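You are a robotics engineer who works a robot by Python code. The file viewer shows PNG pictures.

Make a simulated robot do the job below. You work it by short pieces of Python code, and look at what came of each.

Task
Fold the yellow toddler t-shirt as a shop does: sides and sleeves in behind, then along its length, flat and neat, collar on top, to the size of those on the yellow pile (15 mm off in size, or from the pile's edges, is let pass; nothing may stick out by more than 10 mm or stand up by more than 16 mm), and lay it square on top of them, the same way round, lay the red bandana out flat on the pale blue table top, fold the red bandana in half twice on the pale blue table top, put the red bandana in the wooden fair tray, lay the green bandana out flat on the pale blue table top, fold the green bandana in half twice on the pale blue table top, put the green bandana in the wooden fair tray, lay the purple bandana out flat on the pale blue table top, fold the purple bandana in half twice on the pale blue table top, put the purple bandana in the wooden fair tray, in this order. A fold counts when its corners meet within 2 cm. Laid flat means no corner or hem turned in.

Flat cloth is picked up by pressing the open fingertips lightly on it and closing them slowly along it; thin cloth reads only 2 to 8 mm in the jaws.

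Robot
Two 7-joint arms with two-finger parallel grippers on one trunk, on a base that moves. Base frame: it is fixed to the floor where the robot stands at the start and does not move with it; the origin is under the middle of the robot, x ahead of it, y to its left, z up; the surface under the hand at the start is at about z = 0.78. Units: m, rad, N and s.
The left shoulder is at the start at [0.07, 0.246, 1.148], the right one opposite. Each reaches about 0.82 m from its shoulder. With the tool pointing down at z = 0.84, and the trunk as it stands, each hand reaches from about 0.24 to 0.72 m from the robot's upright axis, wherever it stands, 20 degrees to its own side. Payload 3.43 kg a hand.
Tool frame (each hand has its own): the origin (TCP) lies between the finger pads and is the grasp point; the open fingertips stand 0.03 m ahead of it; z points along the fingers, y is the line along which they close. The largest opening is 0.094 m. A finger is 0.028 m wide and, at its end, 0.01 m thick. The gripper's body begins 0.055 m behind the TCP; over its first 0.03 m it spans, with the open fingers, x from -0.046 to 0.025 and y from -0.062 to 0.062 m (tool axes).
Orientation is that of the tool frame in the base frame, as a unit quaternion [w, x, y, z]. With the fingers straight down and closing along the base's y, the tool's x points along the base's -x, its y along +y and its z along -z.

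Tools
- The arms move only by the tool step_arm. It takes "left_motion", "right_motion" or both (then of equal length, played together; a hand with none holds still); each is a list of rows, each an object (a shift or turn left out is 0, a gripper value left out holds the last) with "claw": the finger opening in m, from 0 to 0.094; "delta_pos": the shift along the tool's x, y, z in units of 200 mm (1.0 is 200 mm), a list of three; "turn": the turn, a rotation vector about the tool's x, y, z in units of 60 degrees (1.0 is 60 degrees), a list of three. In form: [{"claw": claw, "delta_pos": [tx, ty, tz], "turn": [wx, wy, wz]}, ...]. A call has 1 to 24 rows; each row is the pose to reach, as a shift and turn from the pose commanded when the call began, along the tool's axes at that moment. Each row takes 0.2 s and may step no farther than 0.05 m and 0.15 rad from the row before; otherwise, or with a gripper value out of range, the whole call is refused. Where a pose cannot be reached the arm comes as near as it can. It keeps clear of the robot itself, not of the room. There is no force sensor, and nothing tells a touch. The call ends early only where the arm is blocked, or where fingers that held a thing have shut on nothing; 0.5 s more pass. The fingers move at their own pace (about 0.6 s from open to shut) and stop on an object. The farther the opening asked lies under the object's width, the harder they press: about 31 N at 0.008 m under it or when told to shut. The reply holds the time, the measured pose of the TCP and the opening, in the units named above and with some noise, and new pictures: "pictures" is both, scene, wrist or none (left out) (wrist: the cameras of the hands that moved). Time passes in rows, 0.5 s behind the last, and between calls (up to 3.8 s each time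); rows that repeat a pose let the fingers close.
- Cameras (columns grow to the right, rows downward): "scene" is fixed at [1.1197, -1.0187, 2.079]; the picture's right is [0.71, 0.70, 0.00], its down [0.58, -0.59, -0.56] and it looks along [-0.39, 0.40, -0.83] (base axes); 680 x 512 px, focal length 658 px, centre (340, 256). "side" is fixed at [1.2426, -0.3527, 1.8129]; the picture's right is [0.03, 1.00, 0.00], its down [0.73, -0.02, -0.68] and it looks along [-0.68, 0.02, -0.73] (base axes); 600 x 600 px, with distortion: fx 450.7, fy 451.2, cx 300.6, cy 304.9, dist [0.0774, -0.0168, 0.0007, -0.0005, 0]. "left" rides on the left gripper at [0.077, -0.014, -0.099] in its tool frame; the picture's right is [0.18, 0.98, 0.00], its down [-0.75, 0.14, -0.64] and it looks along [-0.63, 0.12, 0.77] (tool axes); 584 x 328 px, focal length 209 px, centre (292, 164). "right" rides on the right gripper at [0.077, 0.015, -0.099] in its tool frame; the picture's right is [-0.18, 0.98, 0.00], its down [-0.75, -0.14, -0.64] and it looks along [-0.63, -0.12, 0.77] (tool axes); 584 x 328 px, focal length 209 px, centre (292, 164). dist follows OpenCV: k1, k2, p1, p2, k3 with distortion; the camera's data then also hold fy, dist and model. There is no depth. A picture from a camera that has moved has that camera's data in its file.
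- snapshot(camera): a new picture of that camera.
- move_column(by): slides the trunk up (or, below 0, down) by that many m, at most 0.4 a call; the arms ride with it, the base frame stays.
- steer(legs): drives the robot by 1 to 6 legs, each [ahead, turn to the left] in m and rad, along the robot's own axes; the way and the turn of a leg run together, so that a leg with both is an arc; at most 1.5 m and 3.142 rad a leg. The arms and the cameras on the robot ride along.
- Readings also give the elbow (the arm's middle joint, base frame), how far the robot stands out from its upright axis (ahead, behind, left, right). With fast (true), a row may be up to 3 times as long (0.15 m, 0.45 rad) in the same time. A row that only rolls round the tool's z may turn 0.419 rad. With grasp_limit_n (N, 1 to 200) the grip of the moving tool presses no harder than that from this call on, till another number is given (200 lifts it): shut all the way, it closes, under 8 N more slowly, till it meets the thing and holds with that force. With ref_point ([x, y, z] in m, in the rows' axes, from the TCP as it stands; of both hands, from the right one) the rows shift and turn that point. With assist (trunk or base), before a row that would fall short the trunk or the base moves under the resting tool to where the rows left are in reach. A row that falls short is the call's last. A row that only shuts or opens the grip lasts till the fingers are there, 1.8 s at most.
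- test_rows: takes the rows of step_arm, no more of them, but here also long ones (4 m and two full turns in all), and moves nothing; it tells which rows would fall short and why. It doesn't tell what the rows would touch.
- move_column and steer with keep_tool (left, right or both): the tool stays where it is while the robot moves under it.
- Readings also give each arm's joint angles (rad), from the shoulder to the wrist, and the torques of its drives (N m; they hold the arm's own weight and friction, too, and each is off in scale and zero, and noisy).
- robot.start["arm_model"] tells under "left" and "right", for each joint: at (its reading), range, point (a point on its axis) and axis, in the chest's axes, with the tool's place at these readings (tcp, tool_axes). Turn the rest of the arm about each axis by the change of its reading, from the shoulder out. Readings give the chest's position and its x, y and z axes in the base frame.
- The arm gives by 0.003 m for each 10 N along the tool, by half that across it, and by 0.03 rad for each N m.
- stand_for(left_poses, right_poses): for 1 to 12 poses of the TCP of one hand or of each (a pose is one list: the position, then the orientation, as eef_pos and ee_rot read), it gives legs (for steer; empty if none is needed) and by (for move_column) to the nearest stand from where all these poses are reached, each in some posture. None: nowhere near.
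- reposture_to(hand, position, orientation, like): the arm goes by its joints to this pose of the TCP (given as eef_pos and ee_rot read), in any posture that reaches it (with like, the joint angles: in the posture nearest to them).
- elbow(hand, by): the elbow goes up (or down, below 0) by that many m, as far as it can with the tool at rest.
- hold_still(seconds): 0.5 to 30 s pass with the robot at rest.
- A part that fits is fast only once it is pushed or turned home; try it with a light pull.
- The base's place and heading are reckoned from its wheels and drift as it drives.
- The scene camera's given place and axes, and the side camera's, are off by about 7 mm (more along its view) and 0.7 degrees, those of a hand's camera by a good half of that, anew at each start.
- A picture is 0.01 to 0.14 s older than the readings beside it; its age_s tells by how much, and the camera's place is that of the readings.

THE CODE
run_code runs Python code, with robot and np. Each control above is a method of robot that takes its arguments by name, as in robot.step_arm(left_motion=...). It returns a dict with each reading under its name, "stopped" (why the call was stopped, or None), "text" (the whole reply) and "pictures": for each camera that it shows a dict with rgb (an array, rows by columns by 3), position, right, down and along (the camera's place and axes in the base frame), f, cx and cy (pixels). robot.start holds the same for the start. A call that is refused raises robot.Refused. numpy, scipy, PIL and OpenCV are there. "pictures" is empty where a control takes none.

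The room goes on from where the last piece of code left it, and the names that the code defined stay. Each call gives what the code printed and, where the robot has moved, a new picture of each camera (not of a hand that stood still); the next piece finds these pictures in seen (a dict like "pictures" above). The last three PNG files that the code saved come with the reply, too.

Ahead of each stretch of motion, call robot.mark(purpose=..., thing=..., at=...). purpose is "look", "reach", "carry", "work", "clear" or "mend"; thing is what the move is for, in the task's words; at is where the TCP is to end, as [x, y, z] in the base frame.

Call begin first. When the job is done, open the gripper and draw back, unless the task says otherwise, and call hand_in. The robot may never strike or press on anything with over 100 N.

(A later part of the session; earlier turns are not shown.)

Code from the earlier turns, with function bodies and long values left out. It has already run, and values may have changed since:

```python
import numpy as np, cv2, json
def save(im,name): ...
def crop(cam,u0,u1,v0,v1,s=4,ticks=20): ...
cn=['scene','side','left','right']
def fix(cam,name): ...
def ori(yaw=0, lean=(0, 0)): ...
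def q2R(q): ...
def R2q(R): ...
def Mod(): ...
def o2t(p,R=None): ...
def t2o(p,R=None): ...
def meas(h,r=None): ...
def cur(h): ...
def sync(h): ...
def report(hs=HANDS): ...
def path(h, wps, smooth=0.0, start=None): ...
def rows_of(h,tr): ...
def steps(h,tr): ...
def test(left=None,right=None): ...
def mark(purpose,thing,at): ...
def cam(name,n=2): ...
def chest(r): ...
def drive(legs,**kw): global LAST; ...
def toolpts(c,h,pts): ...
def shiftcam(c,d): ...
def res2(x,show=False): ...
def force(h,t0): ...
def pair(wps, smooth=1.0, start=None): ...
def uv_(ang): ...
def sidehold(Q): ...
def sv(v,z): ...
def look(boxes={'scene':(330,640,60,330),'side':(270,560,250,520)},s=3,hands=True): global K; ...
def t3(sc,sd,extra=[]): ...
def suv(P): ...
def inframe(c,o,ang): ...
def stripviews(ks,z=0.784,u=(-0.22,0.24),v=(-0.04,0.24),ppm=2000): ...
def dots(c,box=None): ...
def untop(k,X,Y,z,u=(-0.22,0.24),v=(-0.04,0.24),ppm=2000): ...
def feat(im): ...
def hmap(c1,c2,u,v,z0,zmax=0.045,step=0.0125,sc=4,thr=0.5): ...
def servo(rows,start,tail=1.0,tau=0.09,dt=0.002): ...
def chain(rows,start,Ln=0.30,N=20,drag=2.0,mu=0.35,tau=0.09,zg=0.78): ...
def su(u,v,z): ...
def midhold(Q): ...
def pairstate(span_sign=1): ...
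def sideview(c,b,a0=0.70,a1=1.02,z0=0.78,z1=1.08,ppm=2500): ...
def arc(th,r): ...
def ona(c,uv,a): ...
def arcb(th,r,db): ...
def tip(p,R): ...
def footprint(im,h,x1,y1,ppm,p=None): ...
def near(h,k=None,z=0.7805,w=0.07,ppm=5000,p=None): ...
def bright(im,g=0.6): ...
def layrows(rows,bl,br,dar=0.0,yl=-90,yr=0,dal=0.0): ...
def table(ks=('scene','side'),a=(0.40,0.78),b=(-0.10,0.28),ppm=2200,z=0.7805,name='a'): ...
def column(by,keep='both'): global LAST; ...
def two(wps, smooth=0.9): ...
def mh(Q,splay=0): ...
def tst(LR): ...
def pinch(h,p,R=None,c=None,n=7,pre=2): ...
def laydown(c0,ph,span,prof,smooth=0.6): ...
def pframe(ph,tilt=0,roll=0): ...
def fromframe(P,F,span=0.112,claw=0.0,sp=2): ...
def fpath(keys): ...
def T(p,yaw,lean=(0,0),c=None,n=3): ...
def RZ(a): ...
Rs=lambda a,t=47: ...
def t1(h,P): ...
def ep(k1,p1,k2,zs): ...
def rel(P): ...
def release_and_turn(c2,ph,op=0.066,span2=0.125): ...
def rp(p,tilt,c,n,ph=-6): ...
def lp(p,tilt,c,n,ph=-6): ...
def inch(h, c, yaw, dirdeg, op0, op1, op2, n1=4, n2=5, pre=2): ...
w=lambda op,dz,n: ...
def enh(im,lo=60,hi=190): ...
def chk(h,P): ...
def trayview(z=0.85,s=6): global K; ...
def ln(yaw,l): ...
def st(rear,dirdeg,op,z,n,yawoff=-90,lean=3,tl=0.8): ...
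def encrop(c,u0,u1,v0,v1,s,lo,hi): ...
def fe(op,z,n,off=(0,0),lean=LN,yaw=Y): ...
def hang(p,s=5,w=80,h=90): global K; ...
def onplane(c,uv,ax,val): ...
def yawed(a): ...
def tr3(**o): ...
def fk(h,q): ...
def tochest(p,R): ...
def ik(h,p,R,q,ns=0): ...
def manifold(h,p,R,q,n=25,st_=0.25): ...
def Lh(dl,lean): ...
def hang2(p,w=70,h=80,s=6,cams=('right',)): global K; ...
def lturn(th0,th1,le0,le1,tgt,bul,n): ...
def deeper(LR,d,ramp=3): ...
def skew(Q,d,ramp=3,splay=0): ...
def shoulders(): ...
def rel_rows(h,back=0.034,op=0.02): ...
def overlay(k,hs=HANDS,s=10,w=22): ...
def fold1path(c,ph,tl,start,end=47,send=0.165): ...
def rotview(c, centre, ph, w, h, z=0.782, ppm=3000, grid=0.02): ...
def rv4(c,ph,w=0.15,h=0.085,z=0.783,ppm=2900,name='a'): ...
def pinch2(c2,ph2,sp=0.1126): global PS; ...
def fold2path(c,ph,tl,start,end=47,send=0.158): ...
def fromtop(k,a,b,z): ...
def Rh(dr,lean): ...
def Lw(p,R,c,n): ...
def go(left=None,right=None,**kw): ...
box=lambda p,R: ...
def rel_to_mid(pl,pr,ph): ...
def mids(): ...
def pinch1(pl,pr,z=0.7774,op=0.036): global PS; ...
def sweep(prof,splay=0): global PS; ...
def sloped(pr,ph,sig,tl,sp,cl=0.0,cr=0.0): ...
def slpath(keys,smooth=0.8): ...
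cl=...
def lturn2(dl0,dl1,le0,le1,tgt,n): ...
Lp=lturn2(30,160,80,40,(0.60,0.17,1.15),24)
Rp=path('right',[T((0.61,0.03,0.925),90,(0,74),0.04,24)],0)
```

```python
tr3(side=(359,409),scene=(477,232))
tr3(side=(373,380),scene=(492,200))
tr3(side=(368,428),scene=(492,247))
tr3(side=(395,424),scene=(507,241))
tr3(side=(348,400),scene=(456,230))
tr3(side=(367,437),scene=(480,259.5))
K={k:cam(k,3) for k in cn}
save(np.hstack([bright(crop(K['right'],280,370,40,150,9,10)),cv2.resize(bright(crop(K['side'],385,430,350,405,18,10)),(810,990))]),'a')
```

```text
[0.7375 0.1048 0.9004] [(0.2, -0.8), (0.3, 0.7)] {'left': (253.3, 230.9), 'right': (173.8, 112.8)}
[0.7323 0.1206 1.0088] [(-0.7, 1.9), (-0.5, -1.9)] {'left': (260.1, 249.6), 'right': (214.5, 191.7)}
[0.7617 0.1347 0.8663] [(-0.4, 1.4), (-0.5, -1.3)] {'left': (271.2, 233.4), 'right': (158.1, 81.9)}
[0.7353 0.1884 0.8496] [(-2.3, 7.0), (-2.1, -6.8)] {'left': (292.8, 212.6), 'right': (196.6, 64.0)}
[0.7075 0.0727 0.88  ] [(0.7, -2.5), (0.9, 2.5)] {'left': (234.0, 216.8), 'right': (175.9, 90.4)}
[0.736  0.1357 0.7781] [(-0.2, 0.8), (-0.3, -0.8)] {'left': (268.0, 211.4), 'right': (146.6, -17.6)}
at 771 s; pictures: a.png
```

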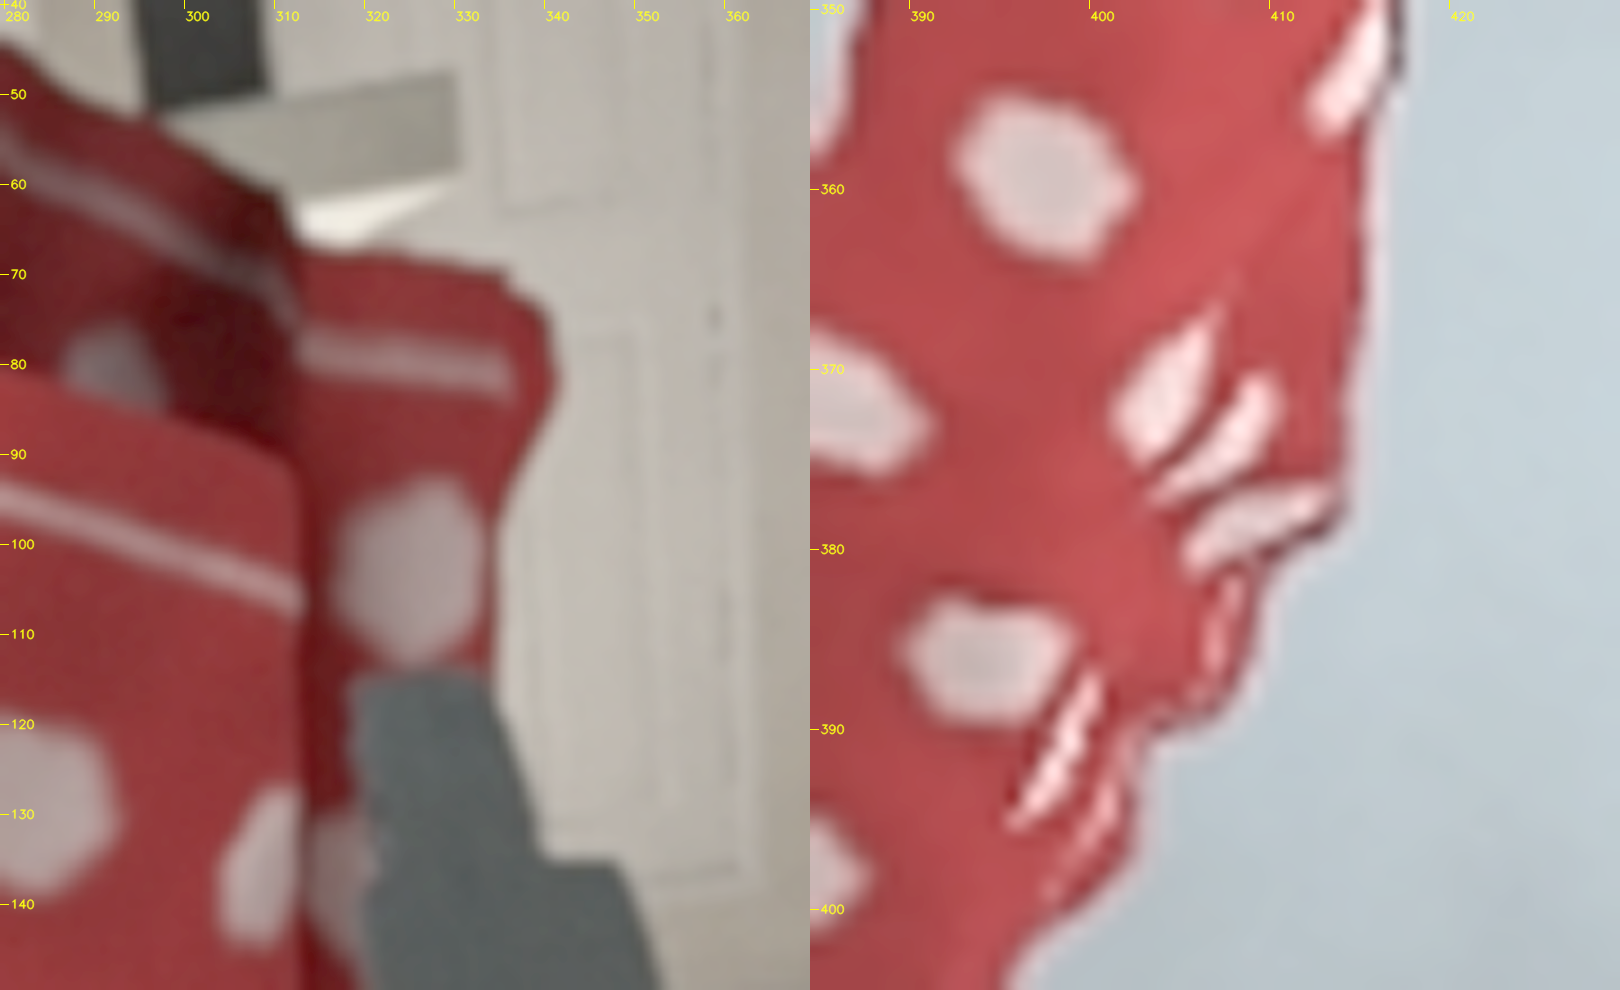

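```python
def lturn3(dl0,dl1,le0,le1,tgt,n):
    p,R,_=cur('left');tp=p+0.03*R[:,2];out=[];ss=np.linspace(0,1,n+1)[1:];ss=0.7*ss+0.3*(1-np.cos(np.pi*ss))/2
    for s in ss:
        R=Lh(dl0+(dl1-dl0)*s,le0+(le1-le0)*np.clip((s-0.4)/0.6,0,1));out.append((tip(tp+(np.array(tgt)-tp)*s,R),R,0.0))
    return out
Lp=lturn3(160,5,40,65,(0.72,0.13,1.18),24)
Rp=path('right',[T((0.71,0.02,0.94),90,(0,74),0.03,24)],0)
print(chk('left',Lp));mark('mend','red bandana',Lp[-1][0]);go(Lp,Rp)
robot.hold_still(seconds=1.5)
hang2((0.72,0.12,0.98),w=70,h=80,s=6,cams=('right',))
```

```text
[0.005 0.137]
left at [0.6946 0.1272 1.1915] off mm [ 1.7 -0.5 -1.2] rot [ 0.006  0.004 -0.009] grip 0.0017 q [ 1.74  0.44  1.46  2.08 -1.95 -1.93 -0.83]
right at [ 0.7102 -0.0068  0.9466] off mm [ 0.2  2.  -1.7] rot [-0.006 -0.006  0.004] grip 0.0313 q [ 1.03  0.87  1.59  1.39 -0.03 -1.01 -1.66]
at 781 s; pictures: scene, right, left, side, a.png, b.png
```

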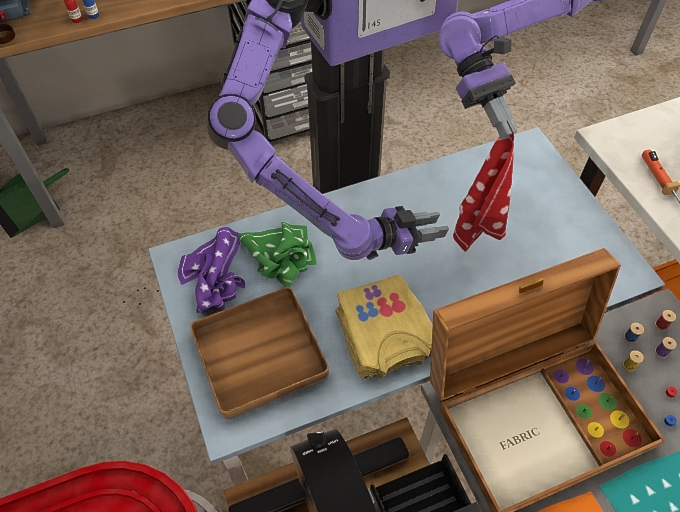

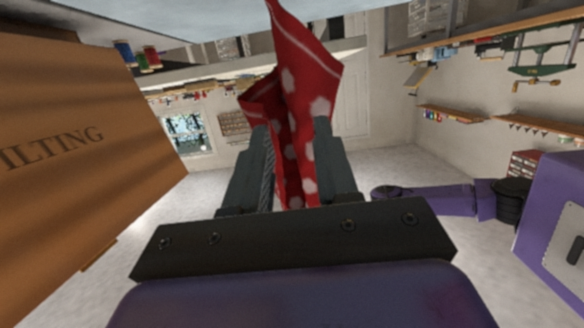

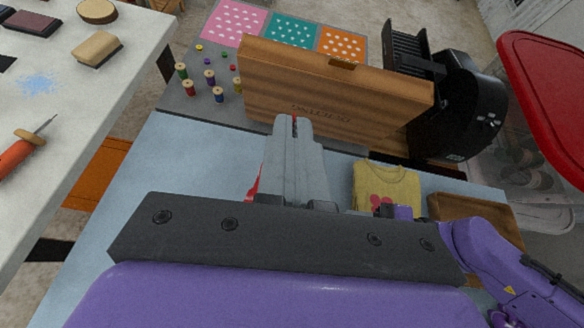

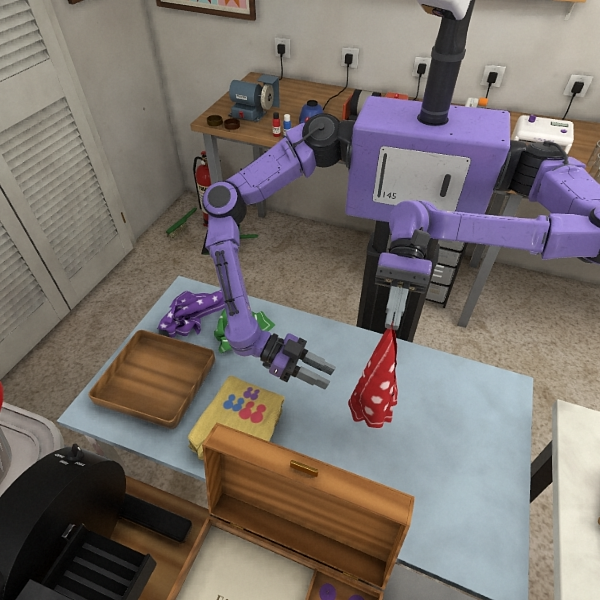

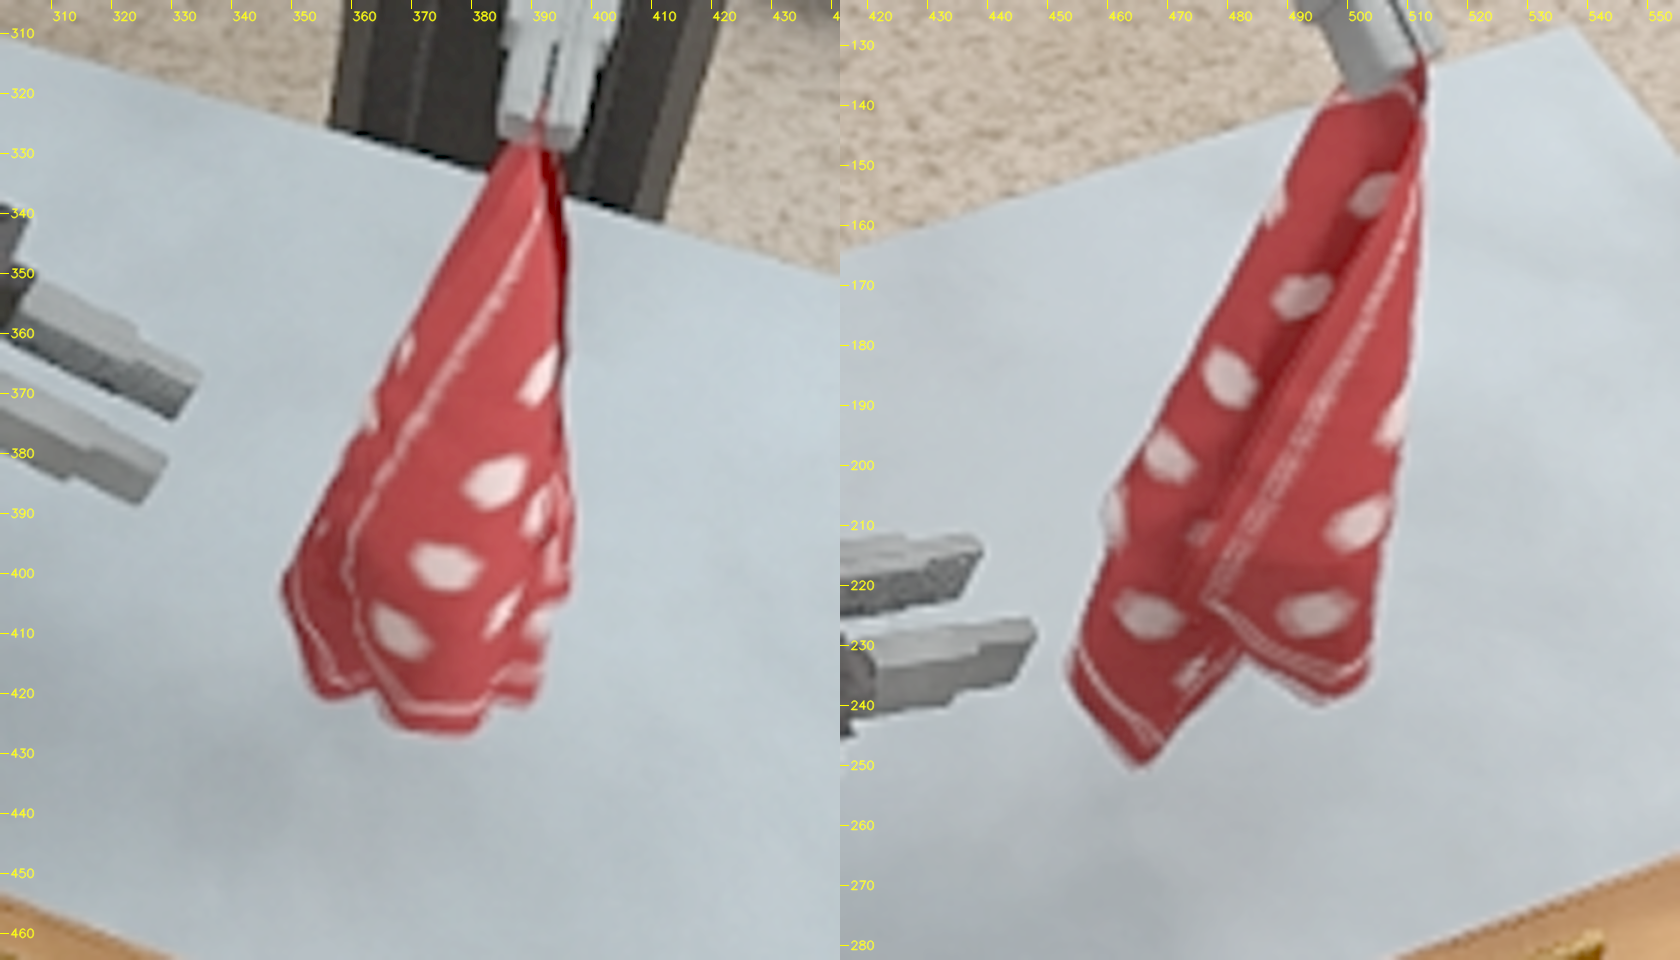

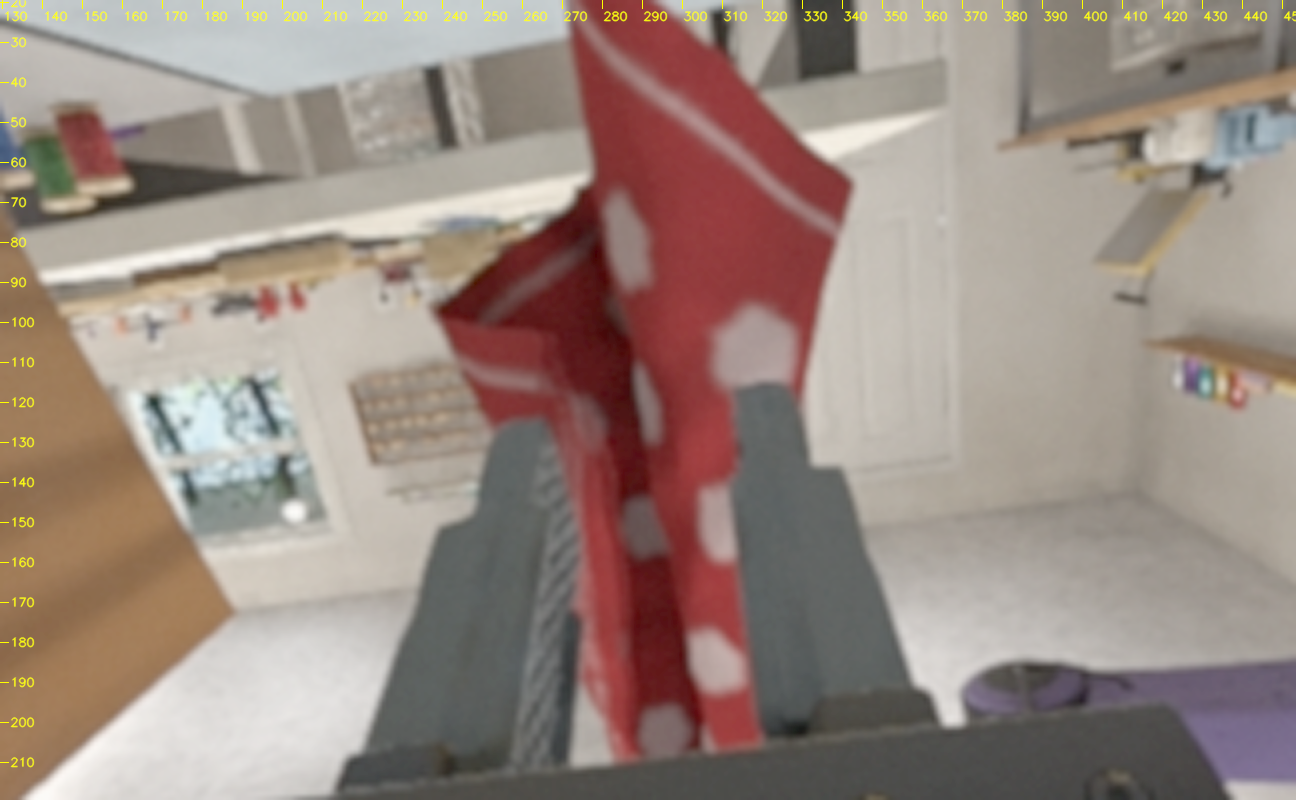

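```python
robot.hold_still(seconds=1.5)
K={k:cam(k,1) for k in cn}
save(np.hstack([cv2.convertScaleAbs(crop(K['right'],230,320,85,175,8,10),alpha=2.0,beta=-20),bright(crop(K['scene'],455,500,195,255,12,10)),bright(crop(K['side'],340,380,375,435,12,10))]),'a')
```

```text
at 784 s; pictures: scene, side, a.png
```

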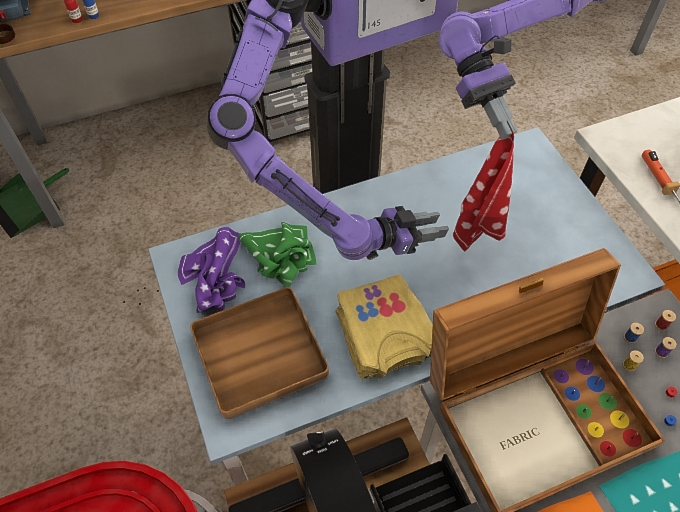

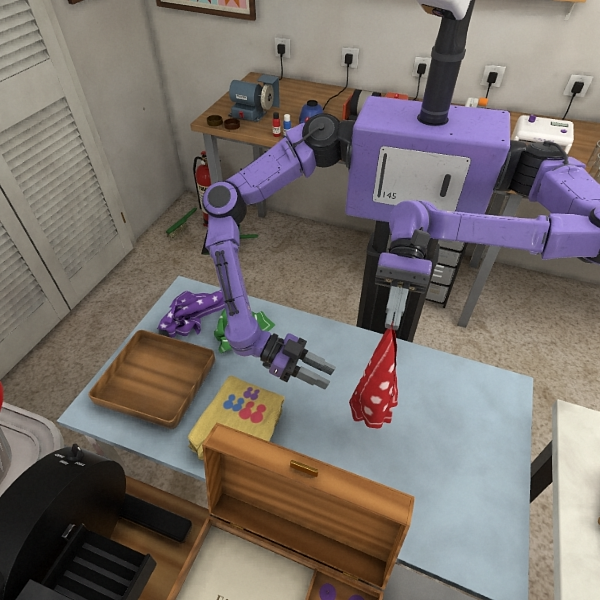

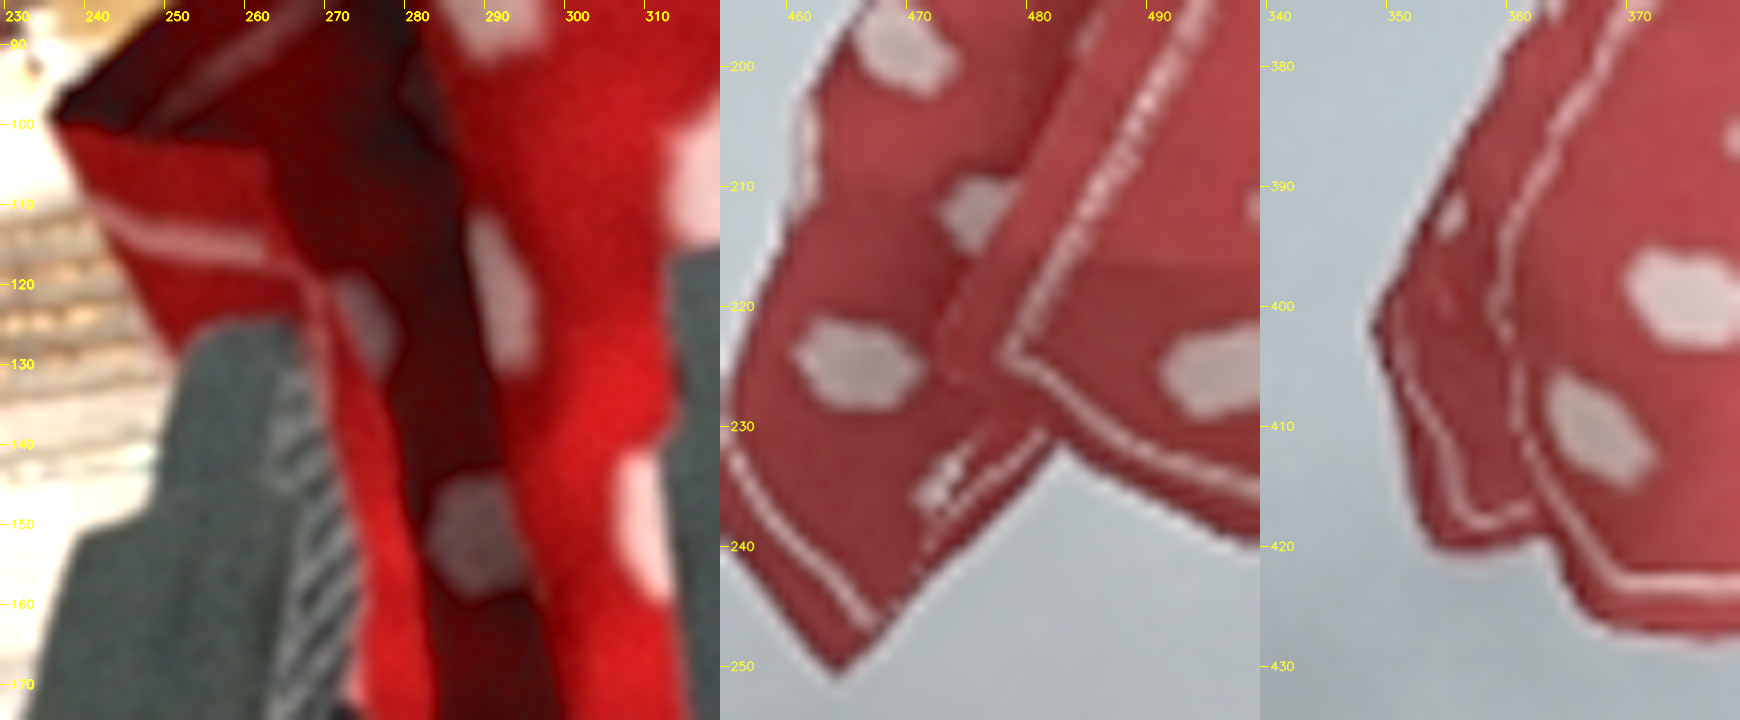

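```python
w=tr3(scene=(478.5,224),side=(359,400),right=(268,121))
c3=tr3(scene=(472.5,224),side=(355,401))
tr3(scene=(472.5,224),right=(273,126))
tr3(scene=(483,232),right=(262,103))
tr3(scene=(475,212),right=(289,151))
tr3(scene=(466,225),right=(292,120))
tr3(scene=(481,205),right=(282,165))
```

```text
[0.74   0.1002 0.9391] [(0.5, -0.3), (-0.4, -0.6), (-0.9, -0.9)] {'left': (286.6, 202.0)}
[0.7327 0.0926 0.9253] [(0.7, 2.1), (0.6, -2.1)] {'left': (289.0, 208.5), 'right': (270.0, 107.2)}
[0.7344 0.0859 0.9422] [(-0.3, -1.1), (-2.3, -1.0)] {'side': (353.2, 394.5), 'left': (294.3, 206.2)}
[0.7469 0.1094 0.9194] [(-0.4, -1.8), (-3.5, -1.5)] {'side': (360.9, 408.1), 'left': (281.0, 200.1)}
[0.7245 0.0908 0.9723] [(-0.7, -1.7), (-3.3, -1.4)] {'side': (357.9, 384.1), 'left': (293.7, 207.2)}
[0.719  0.0769 0.934 ] [(-1.4, -3.8), (-8.6, -3.6)] {'side': (351.0, 389.6), 'left': (297.1, 216.7)}
[0.7322 0.0991 0.9938] [(0.2, 0.5), (0.9, 0.4)] {'side': (361.7, 382.6), 'left': (291.6, 198.0)}
at 784 s; pictures: none, as the robot has not moved
```

```python
Rg2=RZ(-16)@ori(90,(0,70));tg=np.array([0.7425,0.108,0.942])
Rp=path('right',[Lw(tg-0.045*Rg2[:,2],Rg2,0.024,5),Lw(tg,Rg2,0.022,4)],0.4)
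mark('mend','red bandana',Rp[-1][0]);go(right=Rp)
K={k:cam(k,1) for k in cn}
save(np.hstack([cv2.convertScaleAbs(crop(K['right'],235,345,80,200,7,10),alpha=2.0,beta=-20),bright(crop(K['scene'],450,505,195,255,14,10))]),'a')
```

```text
right at [0.7347 0.0836 0.9507] off mm [-0.   2.7 -1.6] rot [-0.004 -0.004  0.001] grip 0.0223 q [ 1.1   0.74  1.51  1.52 -0.22 -0.38 -1.65]
at 787 s; pictures: scene, right, side, a.png
```

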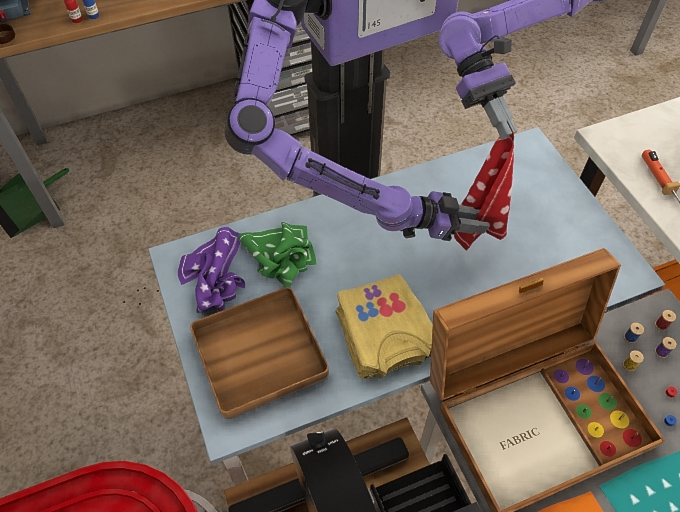

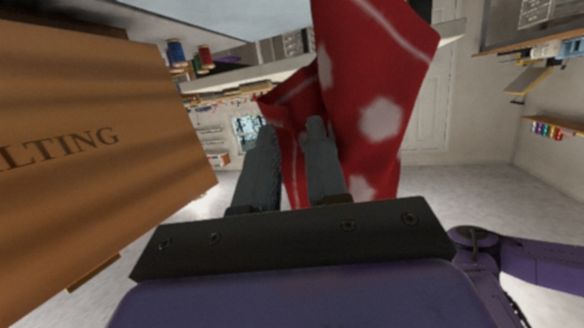

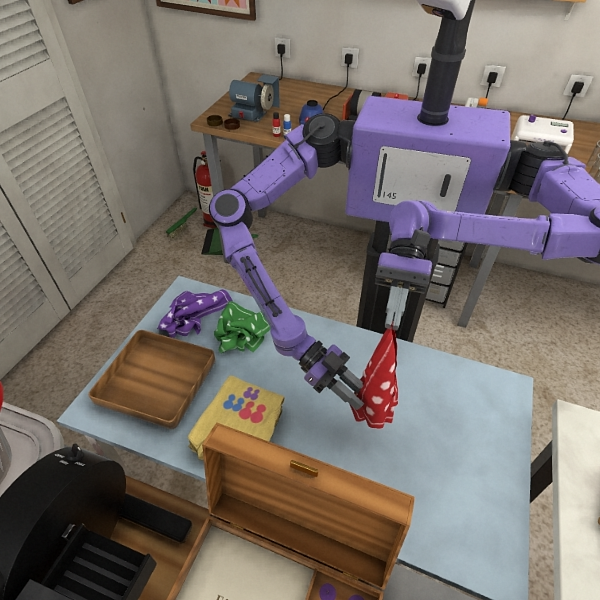

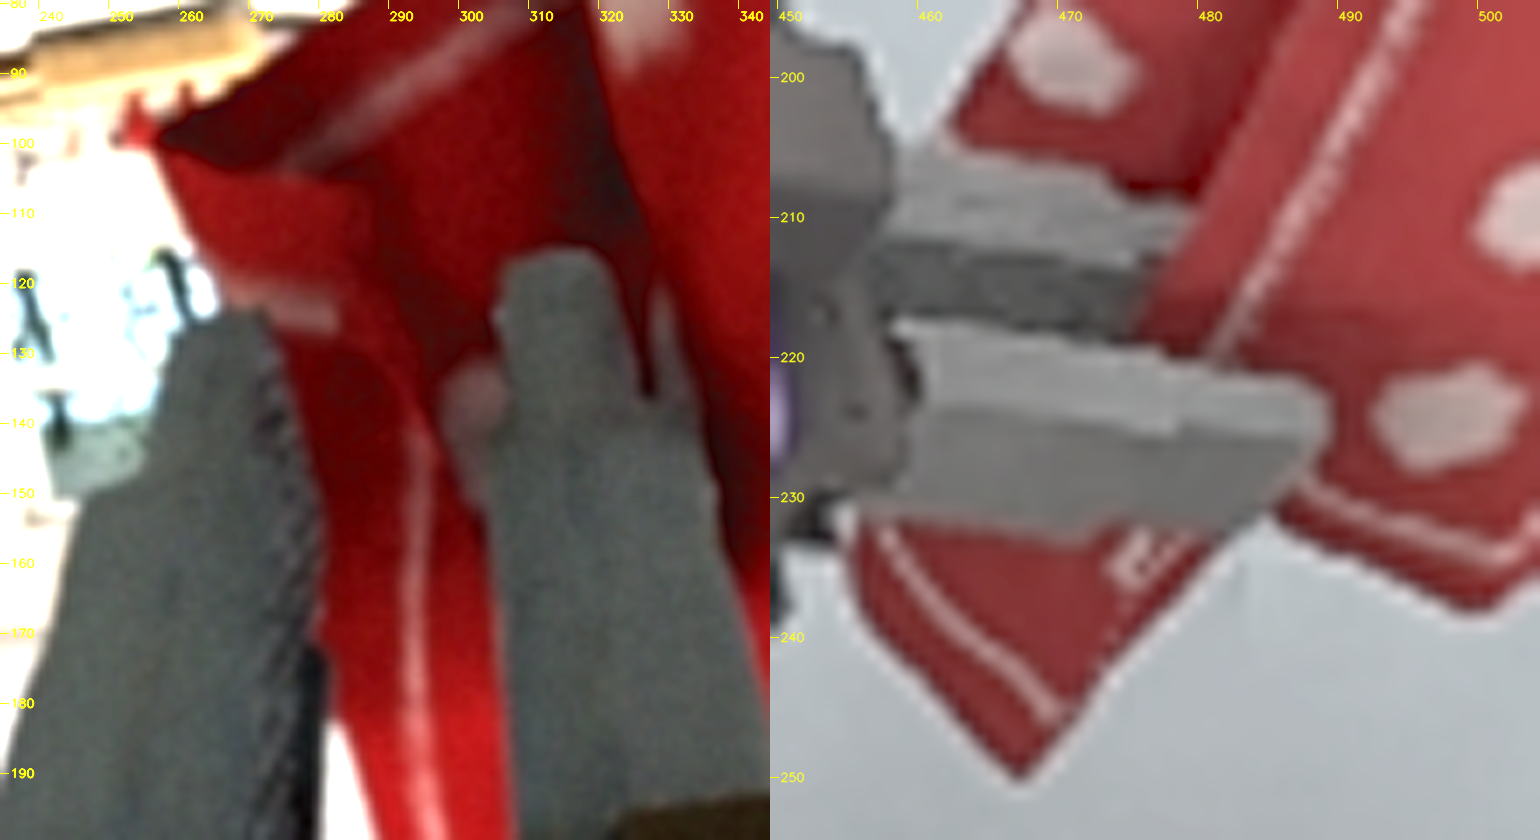

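```python
p,R,_=cur('right')
go(right=path('right',[(p+0.002*R[:,1],R,0.016,2),(None,None,0.0,3)],0))
PS=np.array([0.775,0.105,1.065,2,0.236,22,0.0]);(le,),(re,)=mh([PS]);tl=le[0]+0.03*le[1][:,2]
RL=Lh(-52,50)
Lp=path('left',[Lw((0.745,0.185,1.135),Lh(-22,58),0.0,7),Lw(tl,RL,0.0,9)],0.8)
Rm=ori(85,(12,38))
Rp=path('right',[Lw((0.745,0.045,0.99),Rm,0.0,7),(re[0],re[1],0.0,9)],0.8)
print([round(float(np.linalg.norm((l[0]+0.03*l[1][:,2])-(r[0]+0.03*r[1][:,2]))),3) for l,r in zip(Lp,Rp)])
print(chk('left',Lp),chk('right',Rp),tst((Lp,Rp))[:300])
```

```text
right at [0.7334 0.0837 0.9504] off mm [ 0.5  2.3 -1.9] rot [-0.004 -0.004  0.001] grip 0.0017 q [ 1.1   0.74  1.51  1.53 -0.22 -0.37 -1.65]
[0.229, 0.219, 0.211, 0.205, 0.202, 0.2, 0.2, 0.198, 0.197, 0.197, 0.199, 0.203, 0.209, 0.217, 0.226, 0.236]
[0.012 0.07 ] [0.012 0.08 ] every row is in reach
at 789 s; pictures: scene, right, side
```

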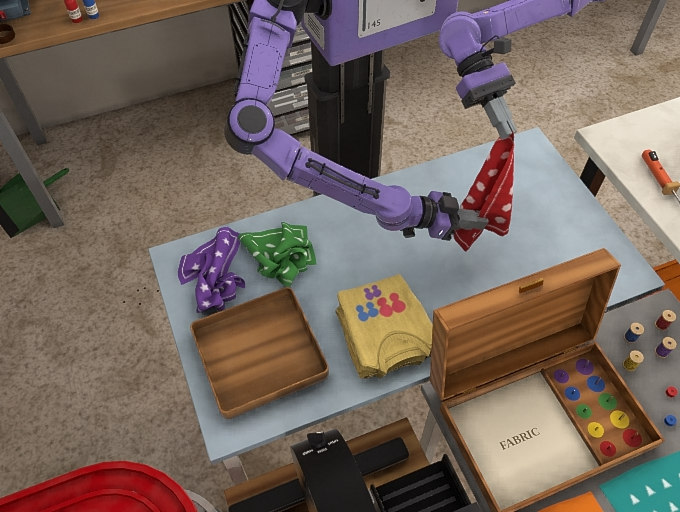

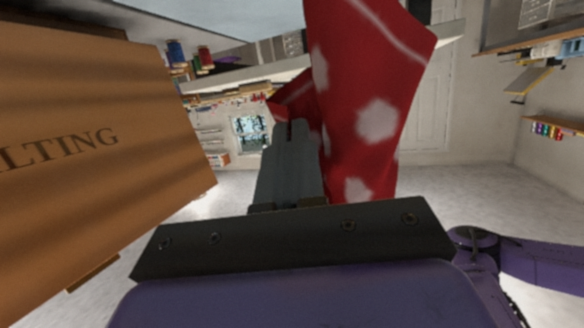

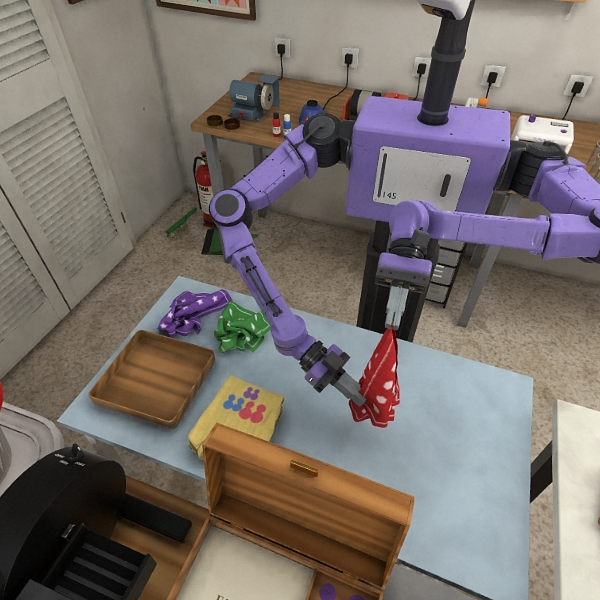

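```python
Lp=path('left',[Lw((0.745,0.175,1.175),Lh(-22,58),0.0,8),Lw(tl,RL,0.0,8)],0.8)
Rp=path('right',[Lw((0.745,0.02,1.055),Rm,0.0,8),(re[0],re[1],0.0,8)],0.8)
d=[round(float(np.linalg.norm((l[0]+0.03*l[1][:,2])-(r[0]+0.03*r[1][:,2]))),3) for l,r in zip(Lp,Rp)];print(d)
mark('mend','red bandana',re[0]);go(Lp,Rp)
robot.hold_still(seconds=0.6)
hang2([0.77,0.105,0.96],w=85,h=85,s=5,cams=('right','left'))
```

```text
[0.227, 0.216, 0.207, 0.2, 0.195, 0.193, 0.193, 0.194, 0.195, 0.197, 0.2, 0.204, 0.21, 0.217, 0.226, 0.236]
left at [0.758  0.2412 1.0831] off mm [ 1.2  0.1 -1.2] rot [ 0.001  0.003 -0.007] grip 0.0017 q [ 2.36  0.31  0.25  1.74 -2.19  0.49 -2.19]
right at [ 0.7681 -0.0096  1.092 ] off mm [ 0.2  3.7 -0.8] rot [-0.006 -0.004  0.003] grip 0.0017 q [ 2.44  0.1   0.41  1.7  -0.68 -0.68 -0.48]
at 797 s; pictures: scene, right, left, side, a.png, b.png
```

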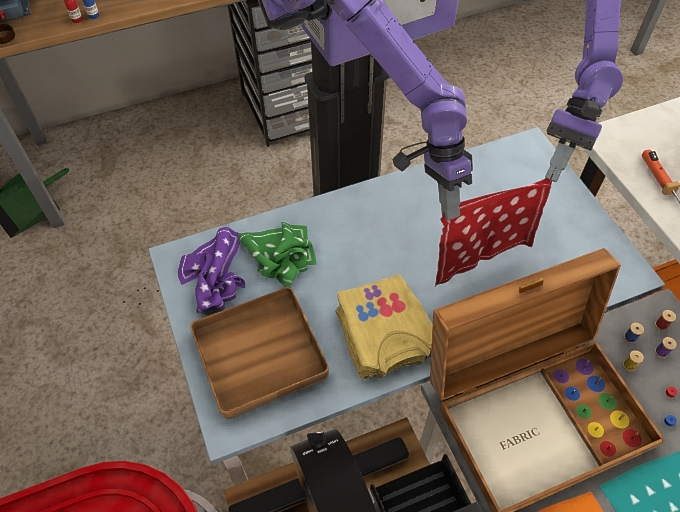

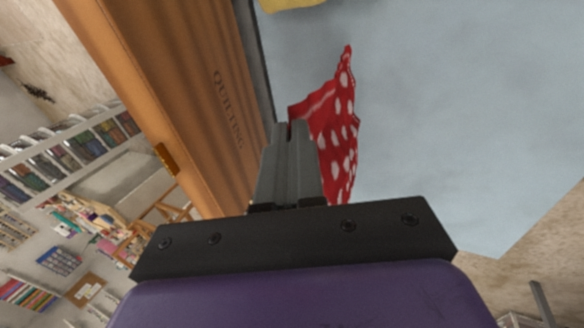

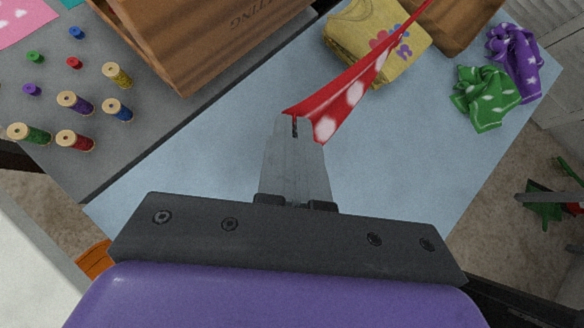

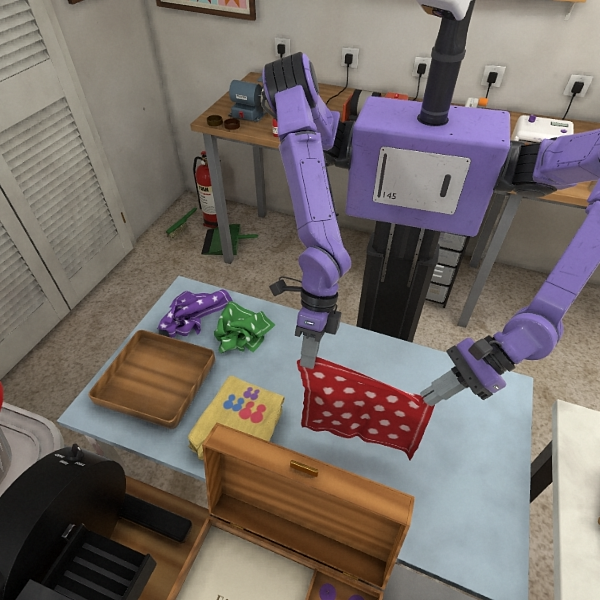

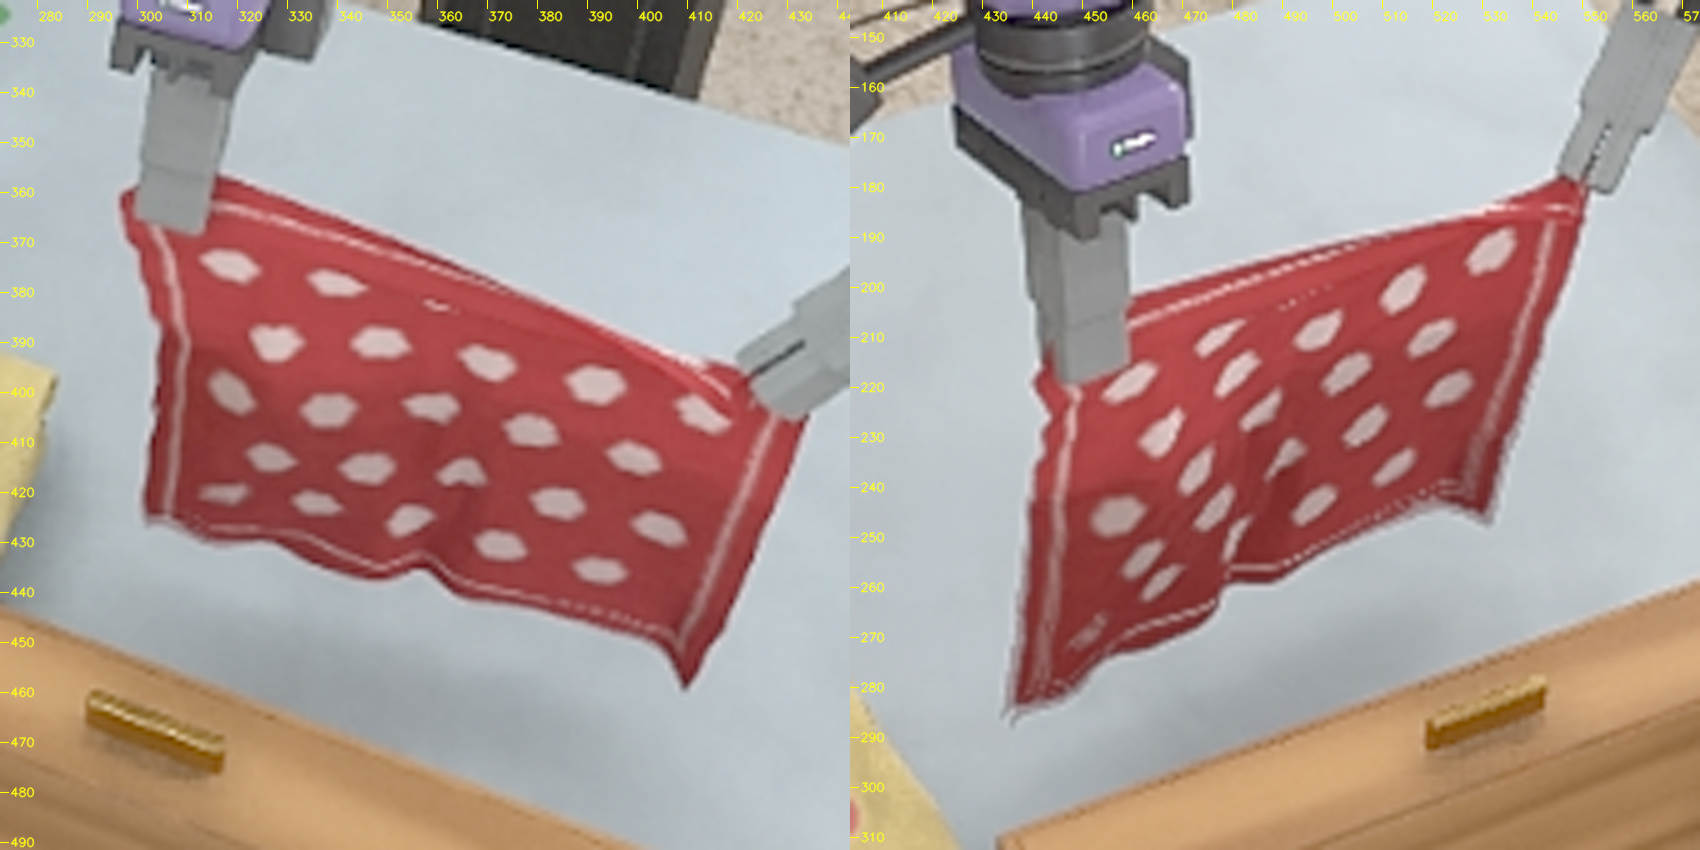

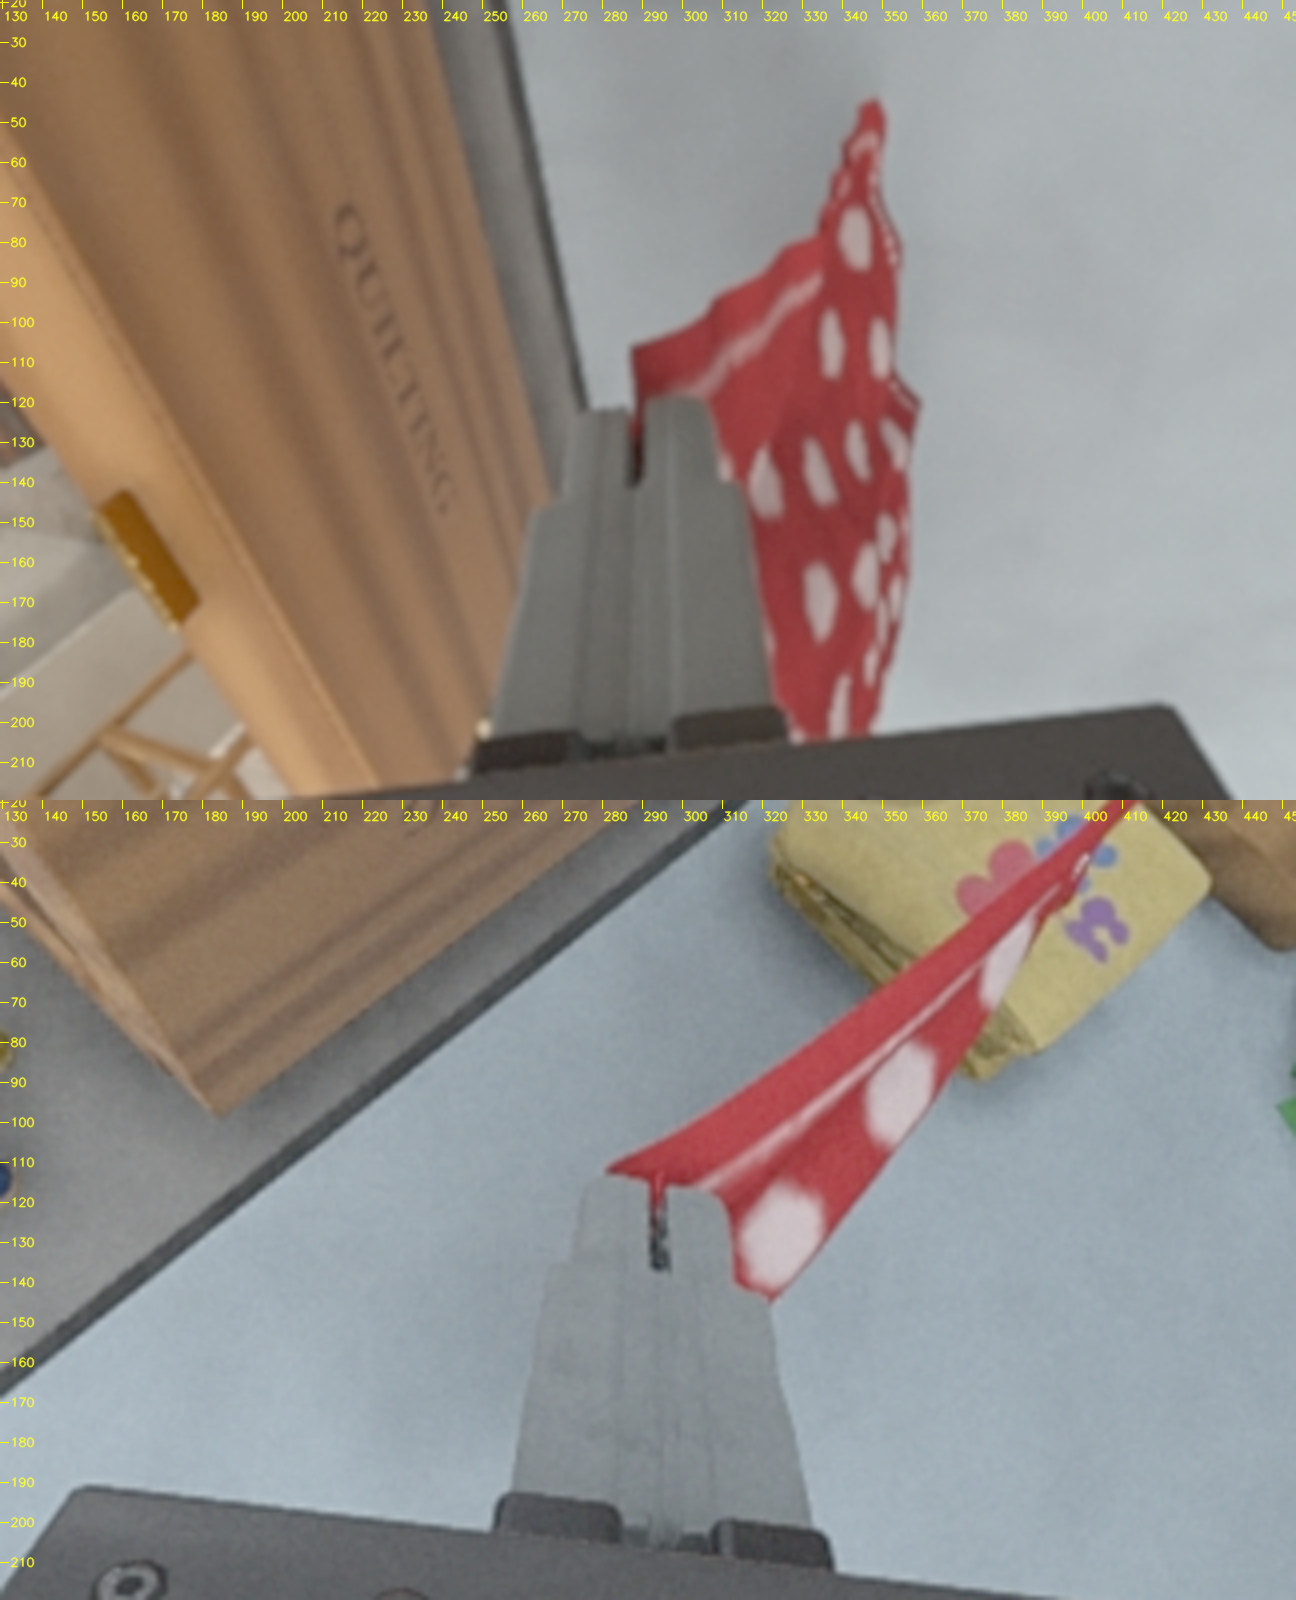

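```python
FLAT=[(-0.035,1.064,24,0,2),(-0.07,1.06,25,0,2),(-0.072,1.052,25,0,1),(-0.04,1.042,25,0,1),(-0.005,1.034,26,0,1),(0.03,1.023,26,0,1),(0.065,1.007,27,0,1),(0.10,0.986,29,0,1),(0.134,0.961,31,0,1),(0.167,0.934,33,0,1),(0.20,0.905,36,0,1),(0.231,0.875,40,0,1),(0.258,0.845,43,0,1),(0.279,0.82,46,0,1),(0.292,0.802,47,0,1),(0.298,0.795,47,0,1)]
Q=laydown((0.775,0.105),2,0.243,FLAT,0)
L,R=skew(Q,0.015)
L=[(tip(l[0]+0.03*l[1][:,2],RL),RL,0.0) for l in L]
print(chk('left',L),chk('right',R),tst((L,R))[:400])
mark('mend','red bandana',R[-1][0])
go(L,R);PS=Q[-1].copy()
K={k:cam(k,3) for k in cn}
table(a=(0.42,0.80),b=(-0.08,0.30))
```

```text
[0.044 0.   ] [0.043 0.07 ] every row is in reach
left at [0.4602 0.2348 0.8155] off mm [1.4 0.6 1.2] rot [-0.005  0.002 -0.008] grip 0.0017 q [-0.11  1.14  2.16  2.13 -2.86 -0.25 -2.76]
right at [ 0.4751 -0.0236  0.8137] off mm [ 0.6  3.5 -1.8] rot [ 0.003 -0.007  0.006] grip 0.0017 q [ 1.48 -0.17  0.33  2.15 -2.18 -1.9   2.03]
at 802 s; pictures: scene, right, left, side, a.png
```

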